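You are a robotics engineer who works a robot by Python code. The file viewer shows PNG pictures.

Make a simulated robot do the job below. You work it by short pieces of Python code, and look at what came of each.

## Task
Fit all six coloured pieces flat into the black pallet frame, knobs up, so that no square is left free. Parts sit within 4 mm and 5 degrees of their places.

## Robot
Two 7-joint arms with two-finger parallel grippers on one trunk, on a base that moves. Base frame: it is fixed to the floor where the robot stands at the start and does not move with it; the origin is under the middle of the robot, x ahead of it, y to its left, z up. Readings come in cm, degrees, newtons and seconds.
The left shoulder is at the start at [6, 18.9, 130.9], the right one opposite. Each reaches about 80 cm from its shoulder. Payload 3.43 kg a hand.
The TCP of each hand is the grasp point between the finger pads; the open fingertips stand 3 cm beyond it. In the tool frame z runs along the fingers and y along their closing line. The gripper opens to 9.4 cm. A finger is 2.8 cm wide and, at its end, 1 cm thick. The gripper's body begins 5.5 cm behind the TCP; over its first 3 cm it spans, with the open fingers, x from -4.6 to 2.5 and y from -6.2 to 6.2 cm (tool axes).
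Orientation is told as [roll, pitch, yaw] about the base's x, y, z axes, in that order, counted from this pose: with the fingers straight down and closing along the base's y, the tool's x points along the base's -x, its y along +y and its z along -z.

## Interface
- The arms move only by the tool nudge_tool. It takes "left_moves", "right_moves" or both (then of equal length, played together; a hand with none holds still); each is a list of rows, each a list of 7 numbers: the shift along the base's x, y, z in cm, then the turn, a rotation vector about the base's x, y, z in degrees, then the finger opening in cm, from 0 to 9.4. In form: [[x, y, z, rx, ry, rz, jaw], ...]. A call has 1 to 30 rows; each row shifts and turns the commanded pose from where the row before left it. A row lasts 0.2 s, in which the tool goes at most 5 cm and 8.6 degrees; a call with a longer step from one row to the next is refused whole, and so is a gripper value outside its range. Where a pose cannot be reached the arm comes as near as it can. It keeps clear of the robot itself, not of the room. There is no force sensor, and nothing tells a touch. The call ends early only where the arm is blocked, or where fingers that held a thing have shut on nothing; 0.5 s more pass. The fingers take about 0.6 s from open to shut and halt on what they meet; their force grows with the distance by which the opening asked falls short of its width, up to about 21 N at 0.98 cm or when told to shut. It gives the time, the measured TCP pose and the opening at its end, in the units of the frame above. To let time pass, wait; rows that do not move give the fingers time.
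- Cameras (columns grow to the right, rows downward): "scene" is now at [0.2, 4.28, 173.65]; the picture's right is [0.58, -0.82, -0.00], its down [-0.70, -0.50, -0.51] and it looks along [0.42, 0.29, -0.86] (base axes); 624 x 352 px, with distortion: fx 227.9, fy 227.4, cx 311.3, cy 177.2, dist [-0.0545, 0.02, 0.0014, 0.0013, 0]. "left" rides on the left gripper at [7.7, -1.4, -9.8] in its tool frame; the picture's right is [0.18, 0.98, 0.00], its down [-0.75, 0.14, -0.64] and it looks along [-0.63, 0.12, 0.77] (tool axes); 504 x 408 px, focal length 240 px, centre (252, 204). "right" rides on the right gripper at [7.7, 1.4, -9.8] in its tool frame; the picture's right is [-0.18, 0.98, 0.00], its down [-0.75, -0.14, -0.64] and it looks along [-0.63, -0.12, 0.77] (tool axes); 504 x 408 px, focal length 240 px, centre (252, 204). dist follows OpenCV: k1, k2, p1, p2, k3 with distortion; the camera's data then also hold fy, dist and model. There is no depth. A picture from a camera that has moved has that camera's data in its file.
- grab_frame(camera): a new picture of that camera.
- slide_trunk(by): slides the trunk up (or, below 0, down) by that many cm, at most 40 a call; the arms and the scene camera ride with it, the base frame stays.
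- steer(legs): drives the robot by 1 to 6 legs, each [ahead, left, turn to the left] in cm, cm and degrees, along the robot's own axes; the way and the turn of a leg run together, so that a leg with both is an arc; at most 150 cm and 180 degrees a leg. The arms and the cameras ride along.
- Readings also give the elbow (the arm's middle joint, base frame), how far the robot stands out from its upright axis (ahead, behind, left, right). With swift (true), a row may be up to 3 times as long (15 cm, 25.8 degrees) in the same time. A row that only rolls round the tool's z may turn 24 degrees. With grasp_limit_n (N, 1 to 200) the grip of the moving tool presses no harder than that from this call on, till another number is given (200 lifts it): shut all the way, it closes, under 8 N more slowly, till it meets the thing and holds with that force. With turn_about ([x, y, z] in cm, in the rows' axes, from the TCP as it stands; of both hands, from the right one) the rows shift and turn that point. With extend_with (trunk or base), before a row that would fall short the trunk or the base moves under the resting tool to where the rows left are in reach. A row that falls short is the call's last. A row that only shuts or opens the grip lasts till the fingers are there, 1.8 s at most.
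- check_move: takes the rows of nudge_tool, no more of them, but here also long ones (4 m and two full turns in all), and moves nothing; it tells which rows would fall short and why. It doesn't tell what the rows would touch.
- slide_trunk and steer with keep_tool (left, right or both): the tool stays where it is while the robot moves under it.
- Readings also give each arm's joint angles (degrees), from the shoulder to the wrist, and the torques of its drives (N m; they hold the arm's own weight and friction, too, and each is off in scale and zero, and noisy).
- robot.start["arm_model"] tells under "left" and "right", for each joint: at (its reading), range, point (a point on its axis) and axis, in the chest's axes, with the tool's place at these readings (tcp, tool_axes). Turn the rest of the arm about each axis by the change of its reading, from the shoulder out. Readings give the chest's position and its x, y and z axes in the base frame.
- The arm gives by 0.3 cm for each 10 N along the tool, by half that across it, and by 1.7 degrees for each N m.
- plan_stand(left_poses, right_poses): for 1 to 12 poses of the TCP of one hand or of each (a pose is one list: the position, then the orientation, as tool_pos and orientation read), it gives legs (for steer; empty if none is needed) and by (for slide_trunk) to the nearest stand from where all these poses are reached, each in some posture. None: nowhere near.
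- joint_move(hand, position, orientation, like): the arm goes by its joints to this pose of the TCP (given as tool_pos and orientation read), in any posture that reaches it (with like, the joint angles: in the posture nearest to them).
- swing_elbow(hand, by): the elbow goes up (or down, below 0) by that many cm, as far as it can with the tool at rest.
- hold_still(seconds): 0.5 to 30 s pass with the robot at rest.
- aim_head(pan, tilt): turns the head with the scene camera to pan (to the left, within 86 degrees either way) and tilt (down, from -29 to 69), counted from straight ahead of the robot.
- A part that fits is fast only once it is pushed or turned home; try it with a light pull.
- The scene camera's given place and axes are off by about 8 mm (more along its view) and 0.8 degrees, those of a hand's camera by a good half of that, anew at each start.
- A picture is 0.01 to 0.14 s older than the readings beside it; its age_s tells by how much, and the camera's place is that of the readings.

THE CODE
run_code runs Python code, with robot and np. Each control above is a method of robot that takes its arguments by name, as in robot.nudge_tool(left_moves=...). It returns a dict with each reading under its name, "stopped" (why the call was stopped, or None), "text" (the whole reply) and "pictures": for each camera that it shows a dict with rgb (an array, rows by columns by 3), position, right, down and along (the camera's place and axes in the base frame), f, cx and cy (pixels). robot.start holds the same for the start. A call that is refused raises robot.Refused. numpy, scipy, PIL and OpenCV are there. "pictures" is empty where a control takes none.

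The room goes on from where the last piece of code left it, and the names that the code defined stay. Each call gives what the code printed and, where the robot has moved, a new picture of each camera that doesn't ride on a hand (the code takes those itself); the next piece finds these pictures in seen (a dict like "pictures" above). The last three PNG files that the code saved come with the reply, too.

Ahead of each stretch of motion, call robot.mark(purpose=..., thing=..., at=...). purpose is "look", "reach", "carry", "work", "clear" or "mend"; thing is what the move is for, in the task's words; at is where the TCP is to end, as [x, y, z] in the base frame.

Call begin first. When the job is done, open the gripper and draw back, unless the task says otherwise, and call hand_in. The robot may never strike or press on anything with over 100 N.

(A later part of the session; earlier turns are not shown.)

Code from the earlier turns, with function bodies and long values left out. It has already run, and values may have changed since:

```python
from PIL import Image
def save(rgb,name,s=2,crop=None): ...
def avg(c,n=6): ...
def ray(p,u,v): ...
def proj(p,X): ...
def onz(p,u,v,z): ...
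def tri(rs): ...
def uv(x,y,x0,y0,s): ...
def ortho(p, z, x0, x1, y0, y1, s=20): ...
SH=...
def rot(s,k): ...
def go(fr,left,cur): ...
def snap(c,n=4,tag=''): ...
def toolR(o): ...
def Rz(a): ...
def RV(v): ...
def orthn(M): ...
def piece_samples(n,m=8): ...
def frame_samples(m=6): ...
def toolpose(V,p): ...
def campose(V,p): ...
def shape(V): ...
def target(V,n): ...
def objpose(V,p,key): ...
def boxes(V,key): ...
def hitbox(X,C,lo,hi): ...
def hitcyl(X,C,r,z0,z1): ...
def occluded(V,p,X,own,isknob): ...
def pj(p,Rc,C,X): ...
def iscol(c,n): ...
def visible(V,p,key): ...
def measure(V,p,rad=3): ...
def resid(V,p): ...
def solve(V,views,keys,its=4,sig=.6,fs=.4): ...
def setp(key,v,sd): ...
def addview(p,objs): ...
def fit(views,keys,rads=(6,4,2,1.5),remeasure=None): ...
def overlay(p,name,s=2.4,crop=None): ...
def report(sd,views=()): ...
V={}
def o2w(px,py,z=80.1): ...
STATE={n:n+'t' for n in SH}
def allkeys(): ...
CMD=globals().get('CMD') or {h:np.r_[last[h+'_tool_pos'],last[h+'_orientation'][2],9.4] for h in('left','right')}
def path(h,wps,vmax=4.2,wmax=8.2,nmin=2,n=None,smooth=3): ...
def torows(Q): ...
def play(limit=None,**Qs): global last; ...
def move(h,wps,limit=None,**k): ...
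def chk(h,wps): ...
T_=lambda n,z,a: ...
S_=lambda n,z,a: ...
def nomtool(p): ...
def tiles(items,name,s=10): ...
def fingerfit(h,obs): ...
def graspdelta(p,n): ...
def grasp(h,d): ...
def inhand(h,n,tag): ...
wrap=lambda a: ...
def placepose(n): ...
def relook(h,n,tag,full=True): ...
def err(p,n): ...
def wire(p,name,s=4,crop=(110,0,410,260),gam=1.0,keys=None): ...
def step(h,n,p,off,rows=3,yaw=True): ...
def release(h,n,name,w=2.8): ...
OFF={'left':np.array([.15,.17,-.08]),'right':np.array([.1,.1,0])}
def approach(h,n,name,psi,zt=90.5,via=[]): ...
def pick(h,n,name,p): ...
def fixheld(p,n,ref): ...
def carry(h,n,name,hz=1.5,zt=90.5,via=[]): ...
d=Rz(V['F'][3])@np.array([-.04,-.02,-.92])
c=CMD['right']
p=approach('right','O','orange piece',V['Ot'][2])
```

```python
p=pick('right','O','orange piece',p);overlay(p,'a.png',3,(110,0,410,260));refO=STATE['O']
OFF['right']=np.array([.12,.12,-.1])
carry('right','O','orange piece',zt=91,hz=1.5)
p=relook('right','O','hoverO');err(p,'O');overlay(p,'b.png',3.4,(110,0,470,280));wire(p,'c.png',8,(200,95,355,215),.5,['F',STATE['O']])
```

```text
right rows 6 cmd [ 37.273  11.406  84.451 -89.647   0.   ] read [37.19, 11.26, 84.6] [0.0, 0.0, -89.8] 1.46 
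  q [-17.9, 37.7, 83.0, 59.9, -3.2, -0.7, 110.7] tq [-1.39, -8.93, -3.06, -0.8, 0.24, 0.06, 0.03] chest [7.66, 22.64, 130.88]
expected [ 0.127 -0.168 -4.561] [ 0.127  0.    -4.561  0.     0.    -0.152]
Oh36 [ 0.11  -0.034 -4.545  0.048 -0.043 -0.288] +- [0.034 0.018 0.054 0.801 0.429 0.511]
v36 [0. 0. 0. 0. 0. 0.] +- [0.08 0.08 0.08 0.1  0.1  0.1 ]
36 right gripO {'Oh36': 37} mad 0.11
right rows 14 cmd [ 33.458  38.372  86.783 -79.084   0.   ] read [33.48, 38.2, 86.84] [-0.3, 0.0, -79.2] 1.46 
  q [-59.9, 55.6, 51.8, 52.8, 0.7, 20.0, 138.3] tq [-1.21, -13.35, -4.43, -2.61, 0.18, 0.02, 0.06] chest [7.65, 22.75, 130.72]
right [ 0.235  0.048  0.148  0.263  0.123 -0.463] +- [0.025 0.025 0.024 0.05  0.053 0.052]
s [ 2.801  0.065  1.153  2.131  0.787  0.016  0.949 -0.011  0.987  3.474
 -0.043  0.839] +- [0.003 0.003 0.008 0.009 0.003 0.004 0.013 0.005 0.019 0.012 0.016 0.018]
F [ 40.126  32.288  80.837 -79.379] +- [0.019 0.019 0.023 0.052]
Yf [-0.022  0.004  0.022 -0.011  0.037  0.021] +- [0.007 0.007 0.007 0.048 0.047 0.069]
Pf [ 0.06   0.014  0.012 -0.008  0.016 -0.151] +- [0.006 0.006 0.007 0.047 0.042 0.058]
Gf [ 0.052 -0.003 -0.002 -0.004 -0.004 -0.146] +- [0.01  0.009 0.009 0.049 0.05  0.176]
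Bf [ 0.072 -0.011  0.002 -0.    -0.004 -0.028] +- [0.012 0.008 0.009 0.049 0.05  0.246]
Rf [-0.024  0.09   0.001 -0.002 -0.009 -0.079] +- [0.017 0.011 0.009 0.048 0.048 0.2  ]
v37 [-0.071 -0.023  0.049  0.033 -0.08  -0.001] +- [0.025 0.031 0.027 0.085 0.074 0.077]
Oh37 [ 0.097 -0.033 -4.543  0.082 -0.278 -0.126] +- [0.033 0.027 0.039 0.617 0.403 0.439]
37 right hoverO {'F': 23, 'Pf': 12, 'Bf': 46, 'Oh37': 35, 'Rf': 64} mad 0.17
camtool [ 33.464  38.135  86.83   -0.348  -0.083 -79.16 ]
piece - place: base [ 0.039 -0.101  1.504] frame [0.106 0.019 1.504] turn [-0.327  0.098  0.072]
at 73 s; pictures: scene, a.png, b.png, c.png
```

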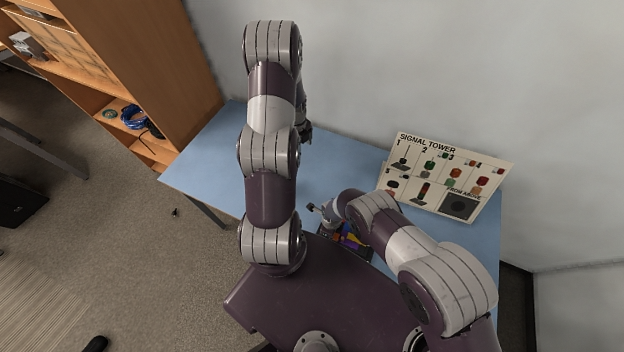

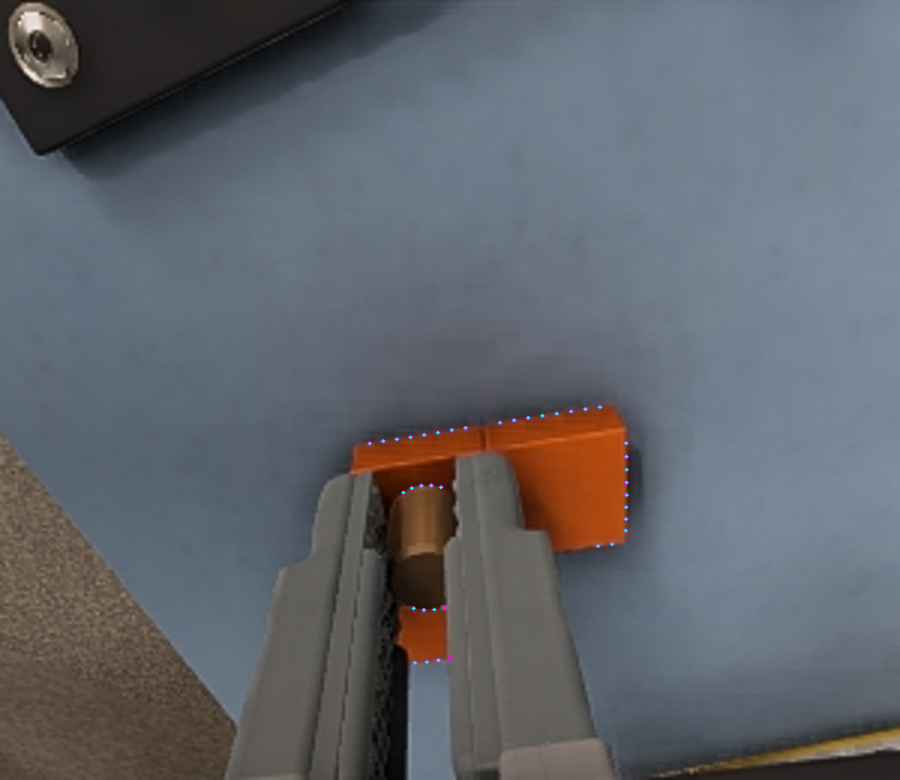

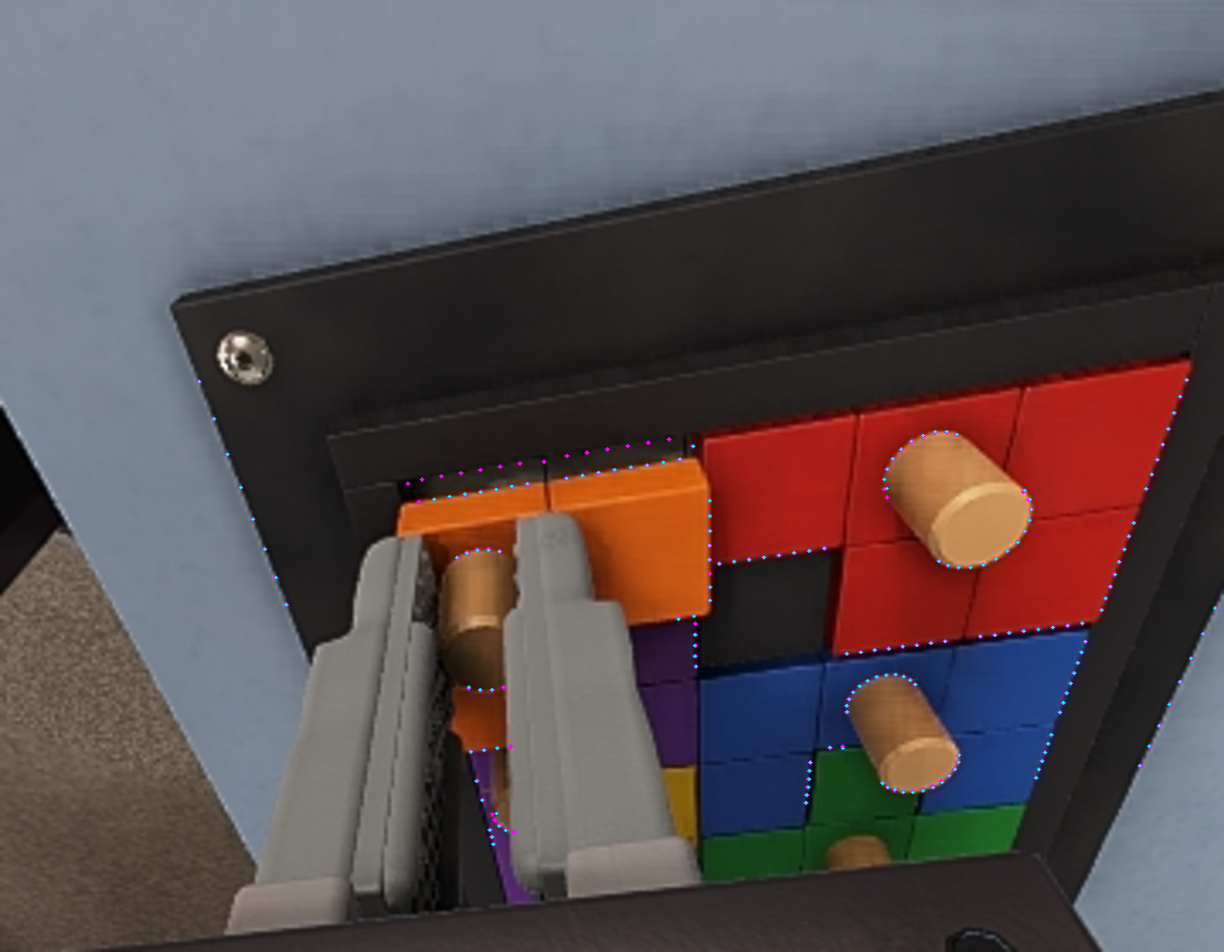

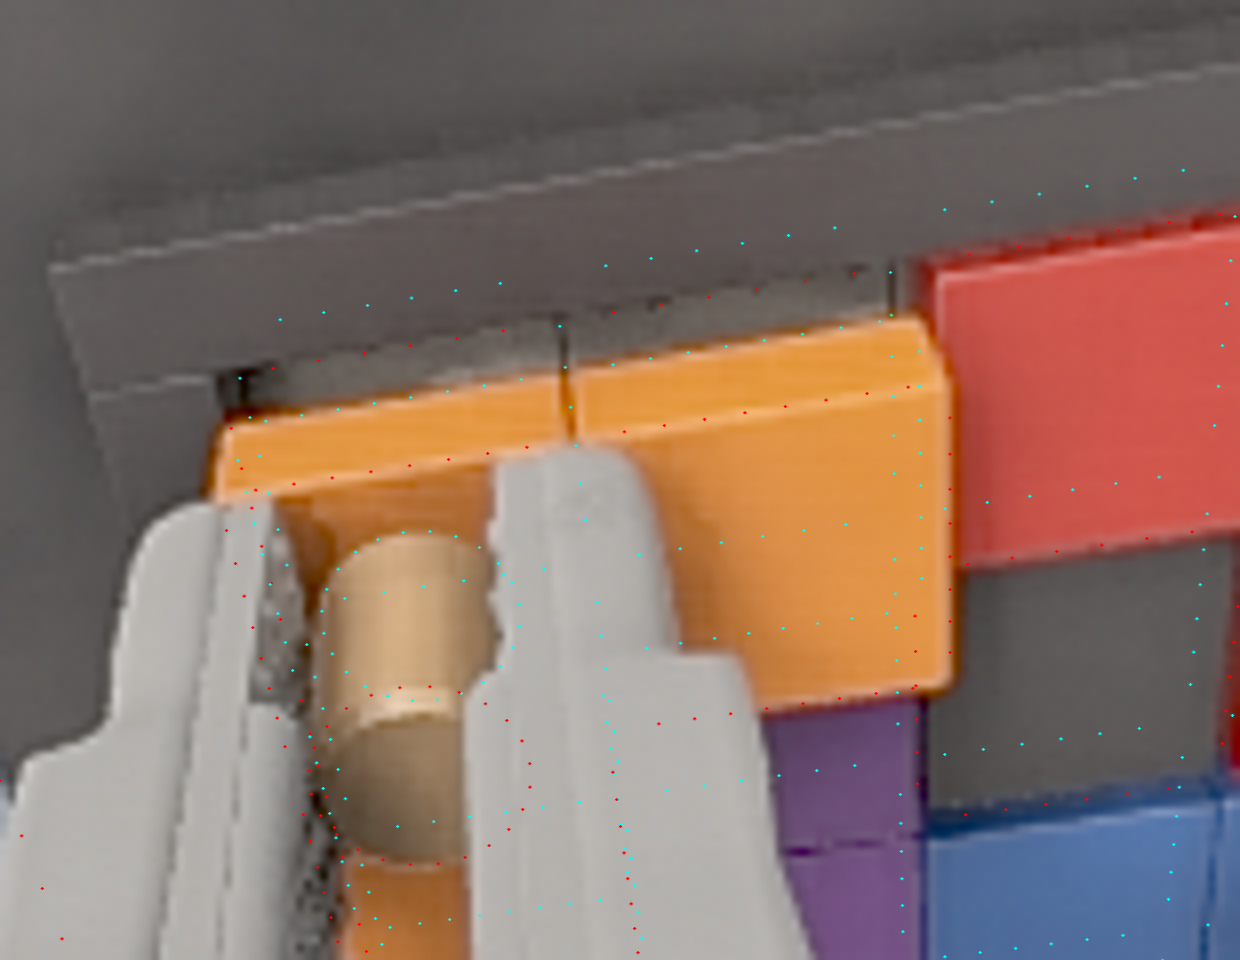

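```python
step('right','O',p,[.07,.03,.55],yaw=False)
p=relook('right','O','lowO');e,w=err(p,'O');overlay(p,'a.png',3.4,(110,0,470,280))
if e[2]<.75 and abs(w).max()<2:
    step('right','O',p,[.03,.02,-.06],rows=2,yaw=False)
    p=relook('right','O','downO');err(p,'O');overlay(p,'b.png',3.4,(110,0,470,280))
```

```text
piece - place: base [ 0.039 -0.101  1.504] frame [0.106 0.019 1.504] turn [-0.327  0.098  0.072]
step [ 0.004  0.037 -0.954] -0.07197597497268143
right rows 3 cmd [ 33.461  38.409  85.829 -79.084   0.   ] read [33.34, 38.13, 85.95] [-0.3, 0.0, -79.2] 1.46 
  q [-60.1, 57.7, 51.2, 51.5, 0.6, 19.7, 138.5] tq [-1.41, -13.49, -4.5, -2.56, 0.31, 0.03, -0.01] chest [7.64, 22.75, 130.72]
right [ 0.237  0.041  0.145  0.269  0.144 -0.451] +- [0.024 0.025 0.023 0.048 0.051 0.051]
s [ 2.801  0.065  1.154  2.13   0.787  0.016  0.949 -0.011  0.987  3.478
 -0.05   0.838] +- [0.003 0.003 0.008 0.009 0.003 0.004 0.013 0.005 0.019 0.012 0.016 0.018]
F [ 40.127  32.288  80.836 -79.382] +- [0.019 0.019 0.023 0.052]
Yf [-0.022  0.004  0.021 -0.011  0.037  0.019] +- [0.007 0.007 0.007 0.048 0.047 0.069]
Pf [ 0.06   0.013  0.011 -0.007  0.018 -0.146] +- [0.006 0.006 0.007 0.047 0.042 0.057]
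Gf [ 0.052 -0.003 -0.002 -0.004 -0.004 -0.146] +- [0.01  0.009 0.009 0.049 0.05  0.176]
Bf [ 0.071 -0.009  0.003 -0.    -0.004 -0.037] +- [0.012 0.008 0.009 0.048 0.05  0.228]
Rf [-0.023  0.09   0.001 -0.009 -0.015 -0.052] +- [0.015 0.01  0.009 0.047 0.048 0.152]
v38 [-0.027  0.029  0.053  0.028 -0.089  0.026] +- [0.024 0.029 0.026 0.086 0.072 0.077]
Oh38 [ 0.11  -0.037 -4.552 -0.02  -0.377 -0.454] +- [0.04  0.026 0.042 0.614 0.409 0.598]
38 right lowO {'F': 19, 'Pf': 11, 'Bf': 29, 'Oh38': 21, 'Rf': 63} mad 0.17
camtool [ 33.379  38.188  85.905  -0.369  -0.122 -79.253]
piece - place: base [-0.032 -0.072  0.592] frame [ 0.065 -0.045  0.592] turn [-0.468  0.177 -0.272]
piece - place: base [-0.032 -0.072  0.592] frame [ 0.065 -0.045  0.592] turn [-0.468  0.177 -0.272]
step [ 0.058  0.047 -0.652] 0.27217137613796055
right rows 2 cmd [ 33.519  38.456  85.177 -79.084   0.   ] read [33.5, 38.29, 85.23] [-0.1, -0.1, -79.2] 1.46 
  q [-60.0, 59.4, 50.5, 50.3, 0.2, 19.8, 138.9] tq [-1.8, -11.96, -4.48, -2.71, 0.32, 0.26, 0.0] chest [7.57, 22.82, 130.59]
right [ 0.239  0.037  0.14   0.269  0.154 -0.442] +- [0.024 0.024 0.023 0.047 0.05  0.05 ]
s [ 2.801  0.065  1.154  2.129  0.787  0.016  0.949 -0.011  0.987  3.48
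 -0.054  0.837] +- [0.003 0.002 0.008 0.009 0.003 0.004 0.013 0.005 0.019 0.011 0.015 0.018]
F [ 40.128  32.289  80.834 -79.383] +- [0.018 0.019 0.023 0.052]
Yf [-0.022  0.004  0.021 -0.011  0.037  0.019] +- [0.007 0.007 0.007 0.048 0.047 0.068]
Pf [ 0.06   0.013  0.011 -0.008  0.018 -0.139] +- [0.006 0.006 0.007 0.047 0.042 0.056]
Gf [ 0.052 -0.003 -0.002 -0.004 -0.004 -0.144] +- [0.01  0.009 0.009 0.049 0.05  0.176]
Bf [ 0.071 -0.009  0.003 -0.001 -0.004 -0.043] +- [0.012 0.008 0.008 0.048 0.05  0.224]
Rf [-0.024  0.09   0.003 -0.01  -0.018 -0.05 ] +- [0.014 0.01  0.009 0.046 0.047 0.128]
v39 [-0.04   0.01   0.094 -0.003 -0.056 -0.007] +- [0.023 0.028 0.024 0.085 0.07  0.077]
Oh39 [ 0.118 -0.035 -4.562 -0.079 -0.413 -0.548] +- [0.039 0.026 0.042 0.61  0.409 0.589]
39 right downO {'F': 18, 'Pf': 8, 'Bf': 22, 'Oh39': 21, 'Rf': 63} mad 0.12
camtool [ 33.496  38.243  85.248  -0.059   0.027 -79.256]
piece - place: base [ 0.111  0.01  -0.062] frame [ 0.01   0.111 -0.062] turn [-0.473  0.014 -0.4  ]
at 75 s; pictures: scene, a.png, b.png
```

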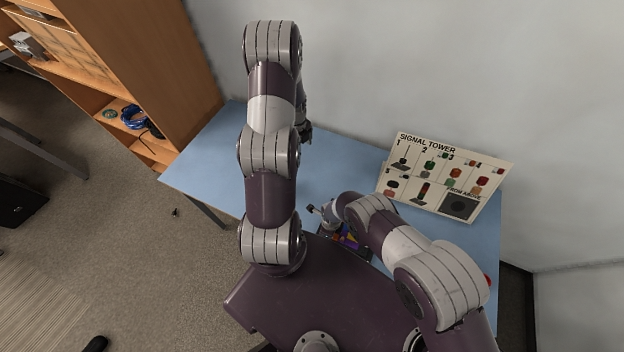

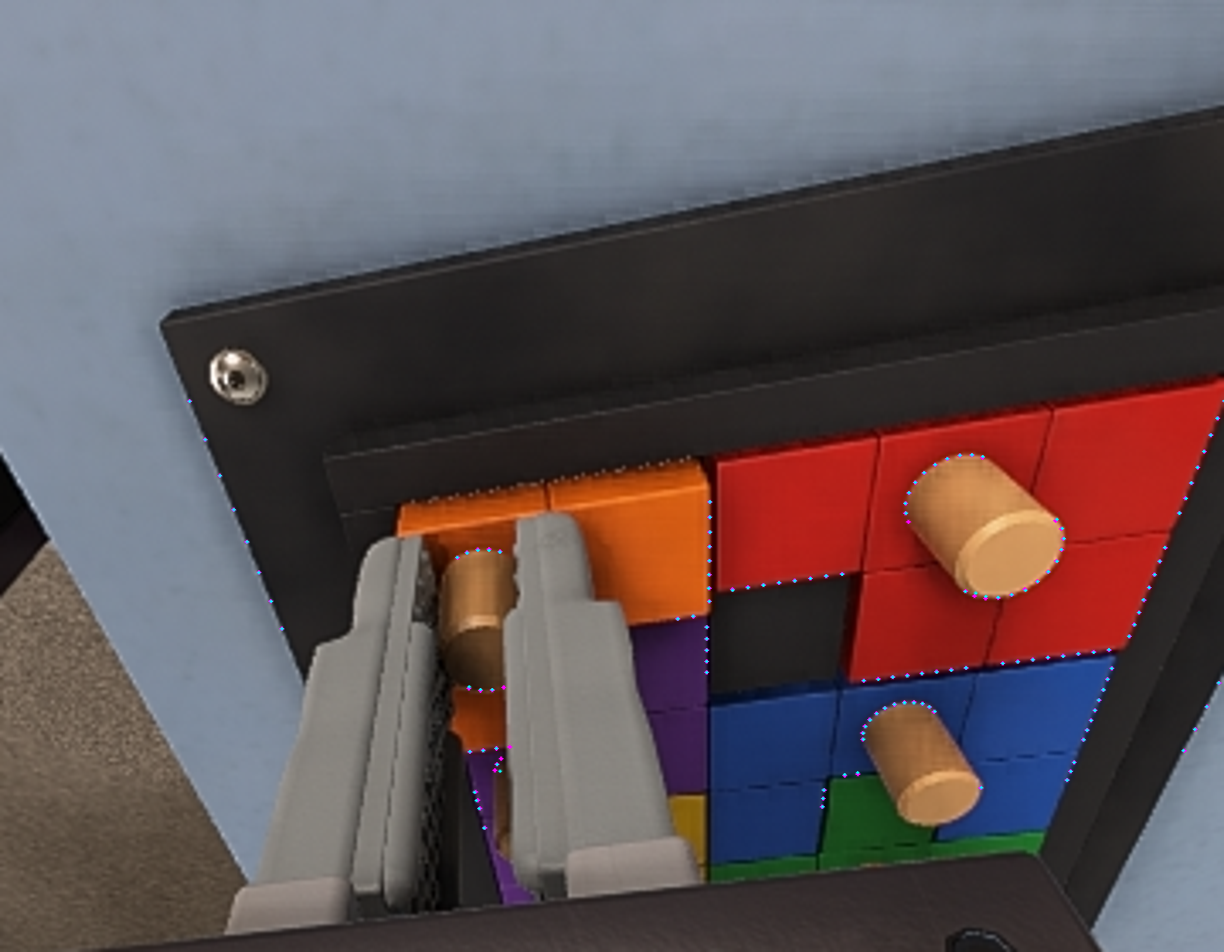

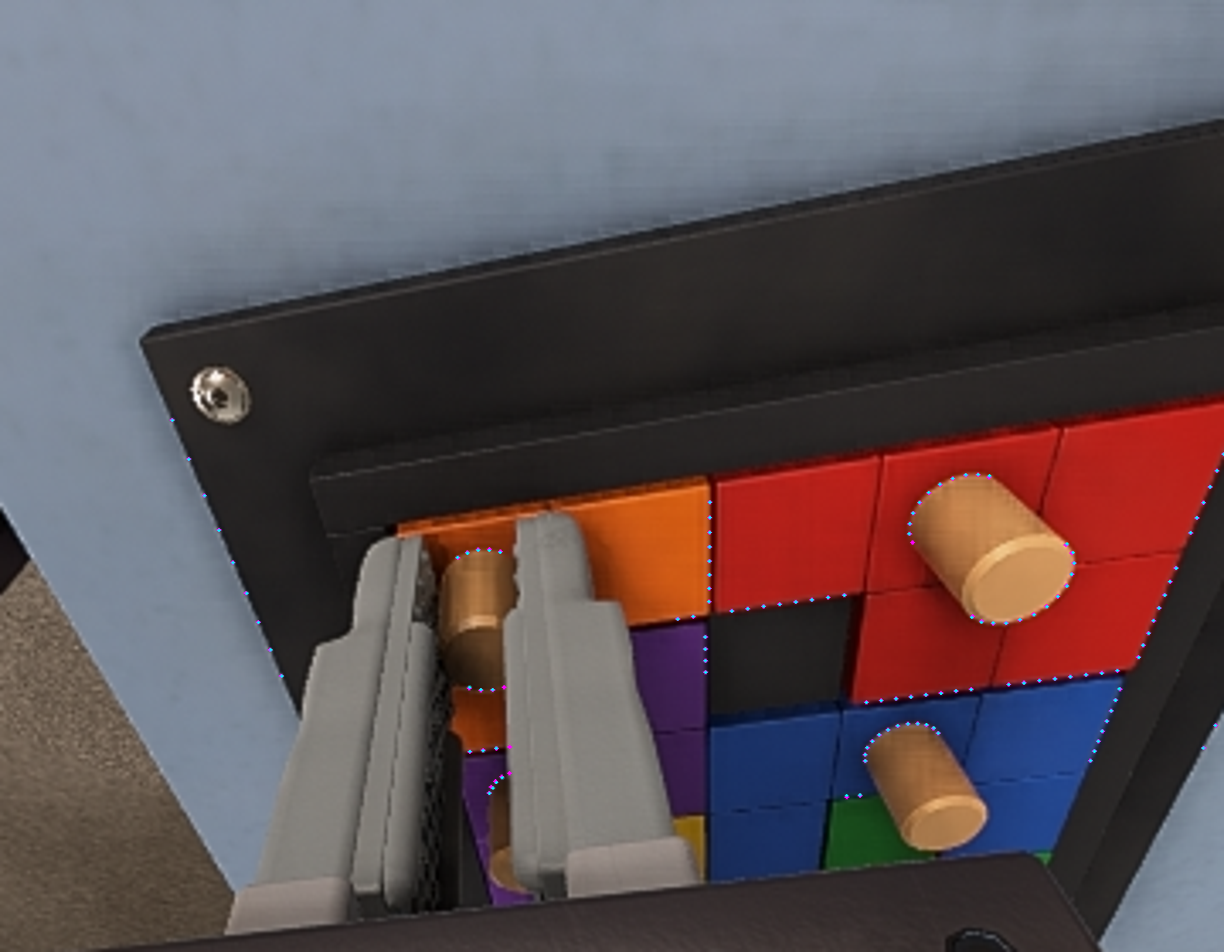

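```python
p=release('right','O','orange piece')
c=CMD['right'].copy();robot.mark(purpose='clear',thing='orange piece',at=[39,36,107])
move('right',[[c[0],c[1],93,c[3],c[4]],[39,36,107,c[3],9.4]])
keys=[]
for n in SH: setp(n+'fend',V[n+'f'],[.4,.4,.4,3,3,5]);keys.append(n+'fend')
ends=[]
for h in('right','left'):
    q=snap(h,4,'end');addview(q,['F']+keys);ends.append(q);fit([q],['v%d'%q['id']],(4,2))
sd=fit(ends,keys+['v%d'%q['id'] for q in ends],(2,1.5));report(sd,ends)
Image.fromarray(ortho(ends[0],82,26,54,17,47,32)).save('a.png');save(ends[1]['rgb'],'b.png',8,(160,165,290,275));save(ends[0]['rgb'],'c.png',2)
```

```text
right rows 1 cmd [ 33.519  38.456  85.177 -79.084   2.8  ] read [33.44, 38.28, 85.29] [-0.2, -0.1, -79.2] 2.77 
  q [-60.1, 59.7, 50.4, 50.1, 0.2, 20.0, 138.9] tq [-1.1, -13.46, -4.4, -2.53, 0.33, 0.08, -0.03] chest [7.62, 22.85, 130.58]
Of [-0.027  0.091  0.001  0.003 -0.005 -0.461] +- [0.019 0.013 0.01  0.05  0.049 0.393]
v40 [-0.053  0.106  0.024  0.026 -0.048  0.007] +- [0.011 0.015 0.014 0.079 0.062 0.068]
40 right relO {'F': 16, 'Pf': 18, 'Bf': 20, 'Of': 40, 'Rf': 64} mad 0.16
right rows 8 cmd [ 39.     36.    107.    -79.084   9.4  ] read [38.87, 35.71, 107.1] [-0.3, 0.2, -79.1] 9.36 
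  q [-51.5, 22.0, 48.6, 73.2, 0.6, 36.2, 129.9] tq [-1.63, -10.9, -6.27, -3.92, 0.18, 0.23, 0.07] chest [7.63, 22.81, 130.81]
Gfend [-0.052 -0.112  0.193 -1.098 -0.483 -0.598] +- [0.059 0.026 0.092 0.712 0.728 0.447]
Pfend [0.055 0.014 0.06  1.011 0.226 0.068] +- [0.046 0.034 0.087 0.742 0.544 0.317]
Yfend [ 0.02  -0.065  0.038  0.025 -0.24   0.051] +- [0.088 0.048 0.166 1.105 1.44  0.473]
Bfend [ 0.087 -0.099  0.089 -1.209 -1.011  0.196] +- [0.063 0.028 0.075 0.743 1.177 0.672]
Ofend [-0.013  0.068  0.04  -0.257 -0.509 -0.294] +- [0.039 0.043 0.087 0.953 0.687 0.587]
Rfend [-0.     0.02   0.043 -0.482 -0.688  0.018] +- [0.033 0.023 0.072 0.524 0.516 0.305]
v41 [ 0.053 -0.039 -0.046  0.065 -0.02   0.011] +- [0.043 0.044 0.033 0.079 0.082 0.074]
v42 [ 0.055 -0.017  0.025 -0.039 -0.035  0.054] +- [0.054 0.066 0.064 0.078 0.085 0.083]
41 right end {'F': 98, 'Gfend': 67, 'Pfend': 62, 'Yfend': 54, 'Bfend': 48, 'Ofend': 38, 'Rfend': 72} mad 0.22
42 left end {'F': 12, 'Gfend': 33, 'Pfend': 42, 'Yfend': 15, 'Bfend': 39, 'Ofend': 32, 'Rfend': 51} mad 0.18
at 77 s; pictures: scene, a.png, b.png, c.png
```

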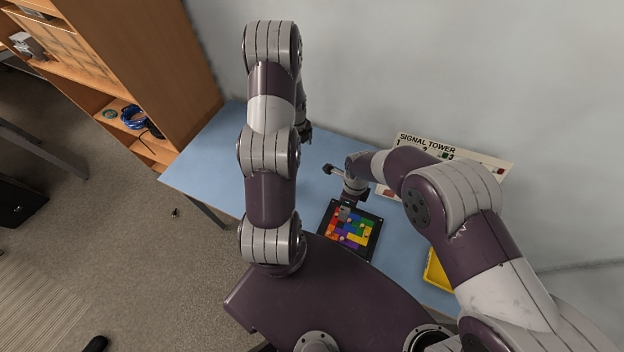

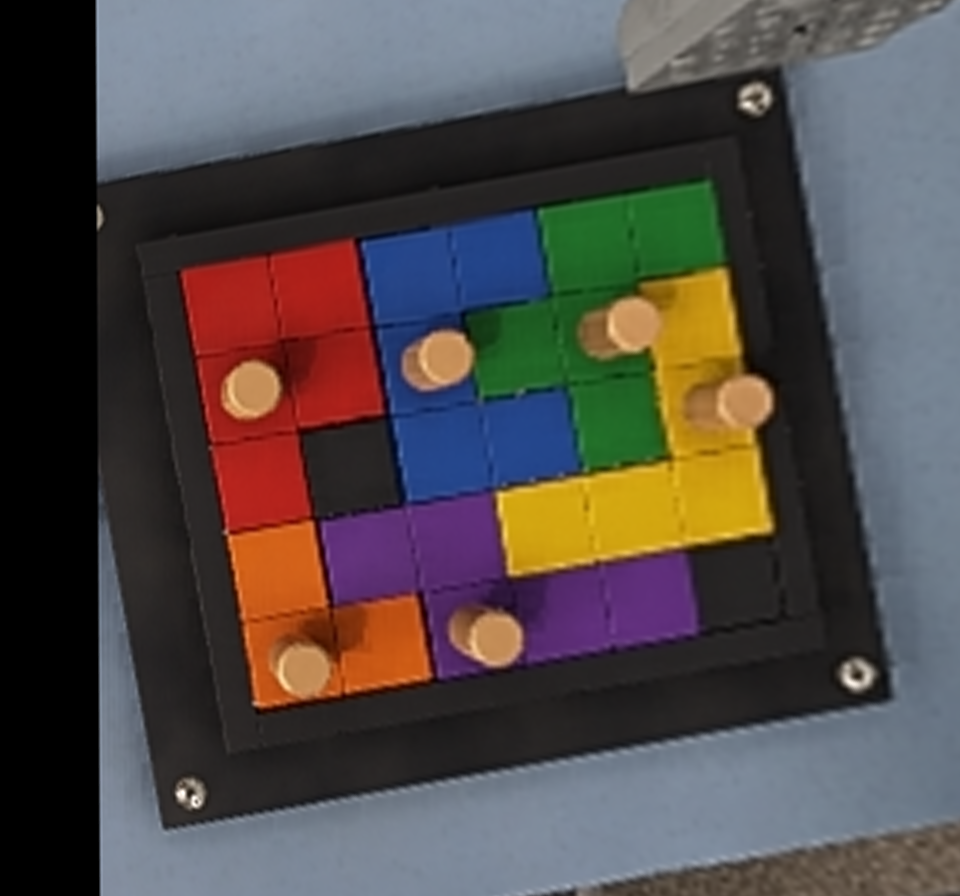

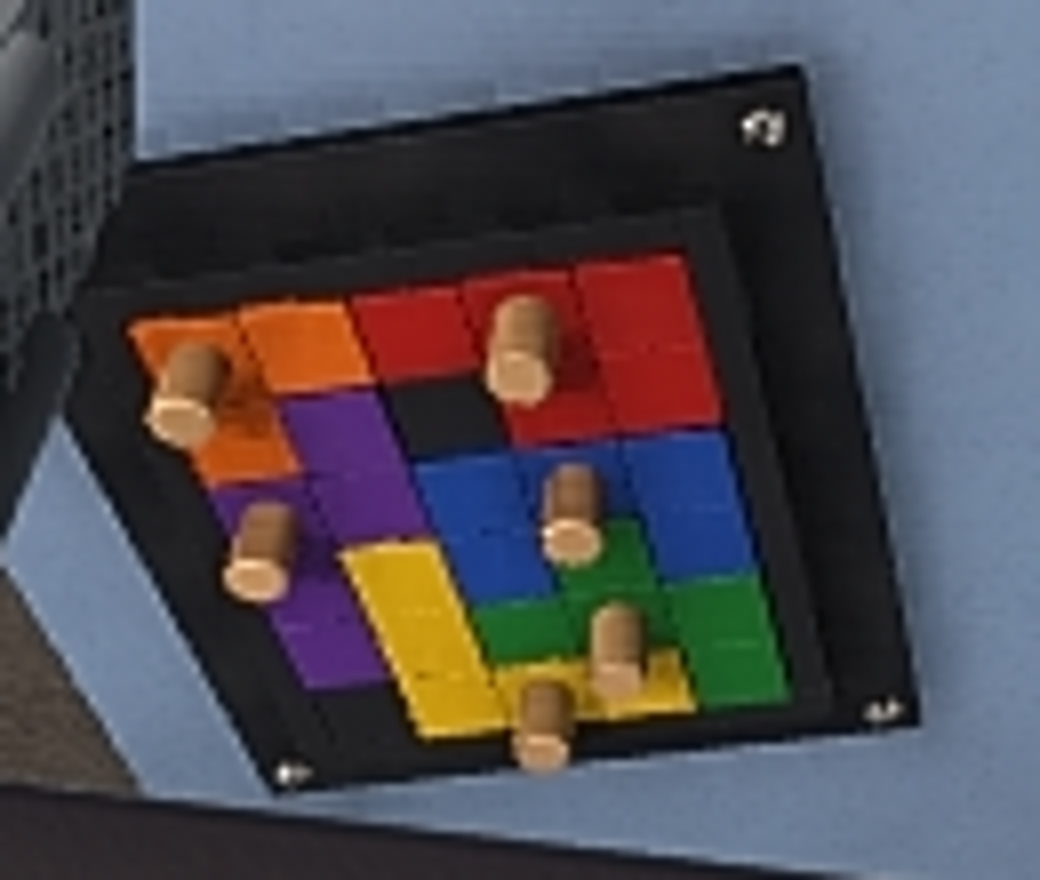

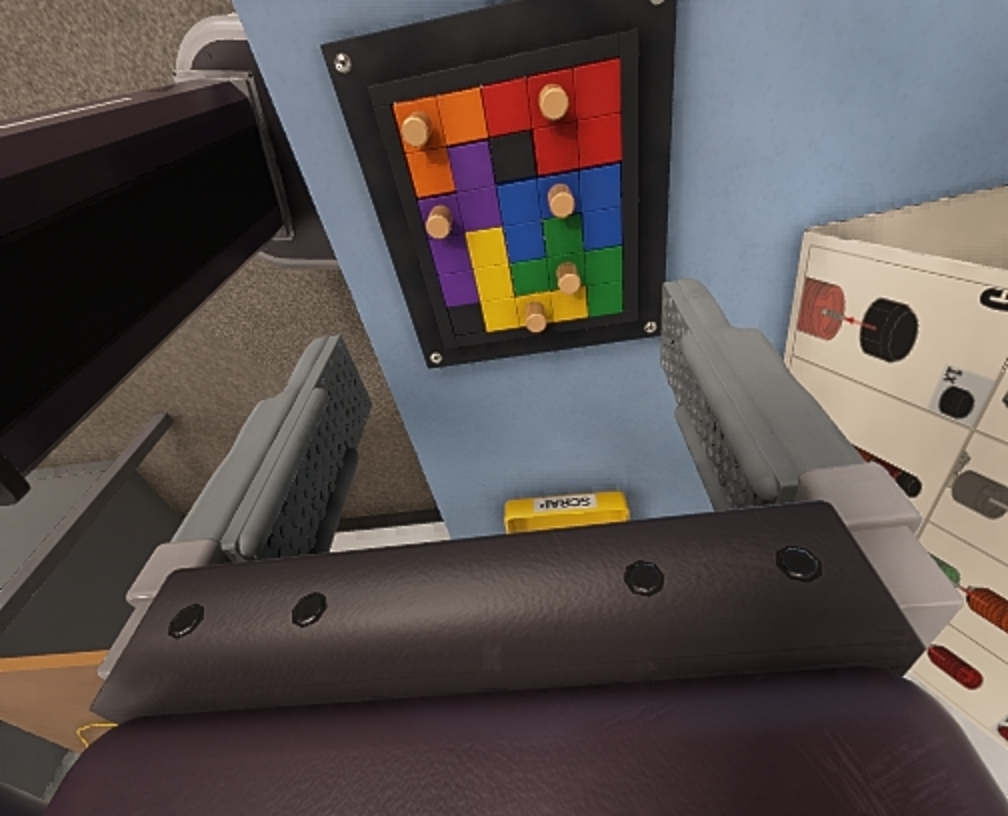

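Request:
hand_in()

```text
Handed in.
```

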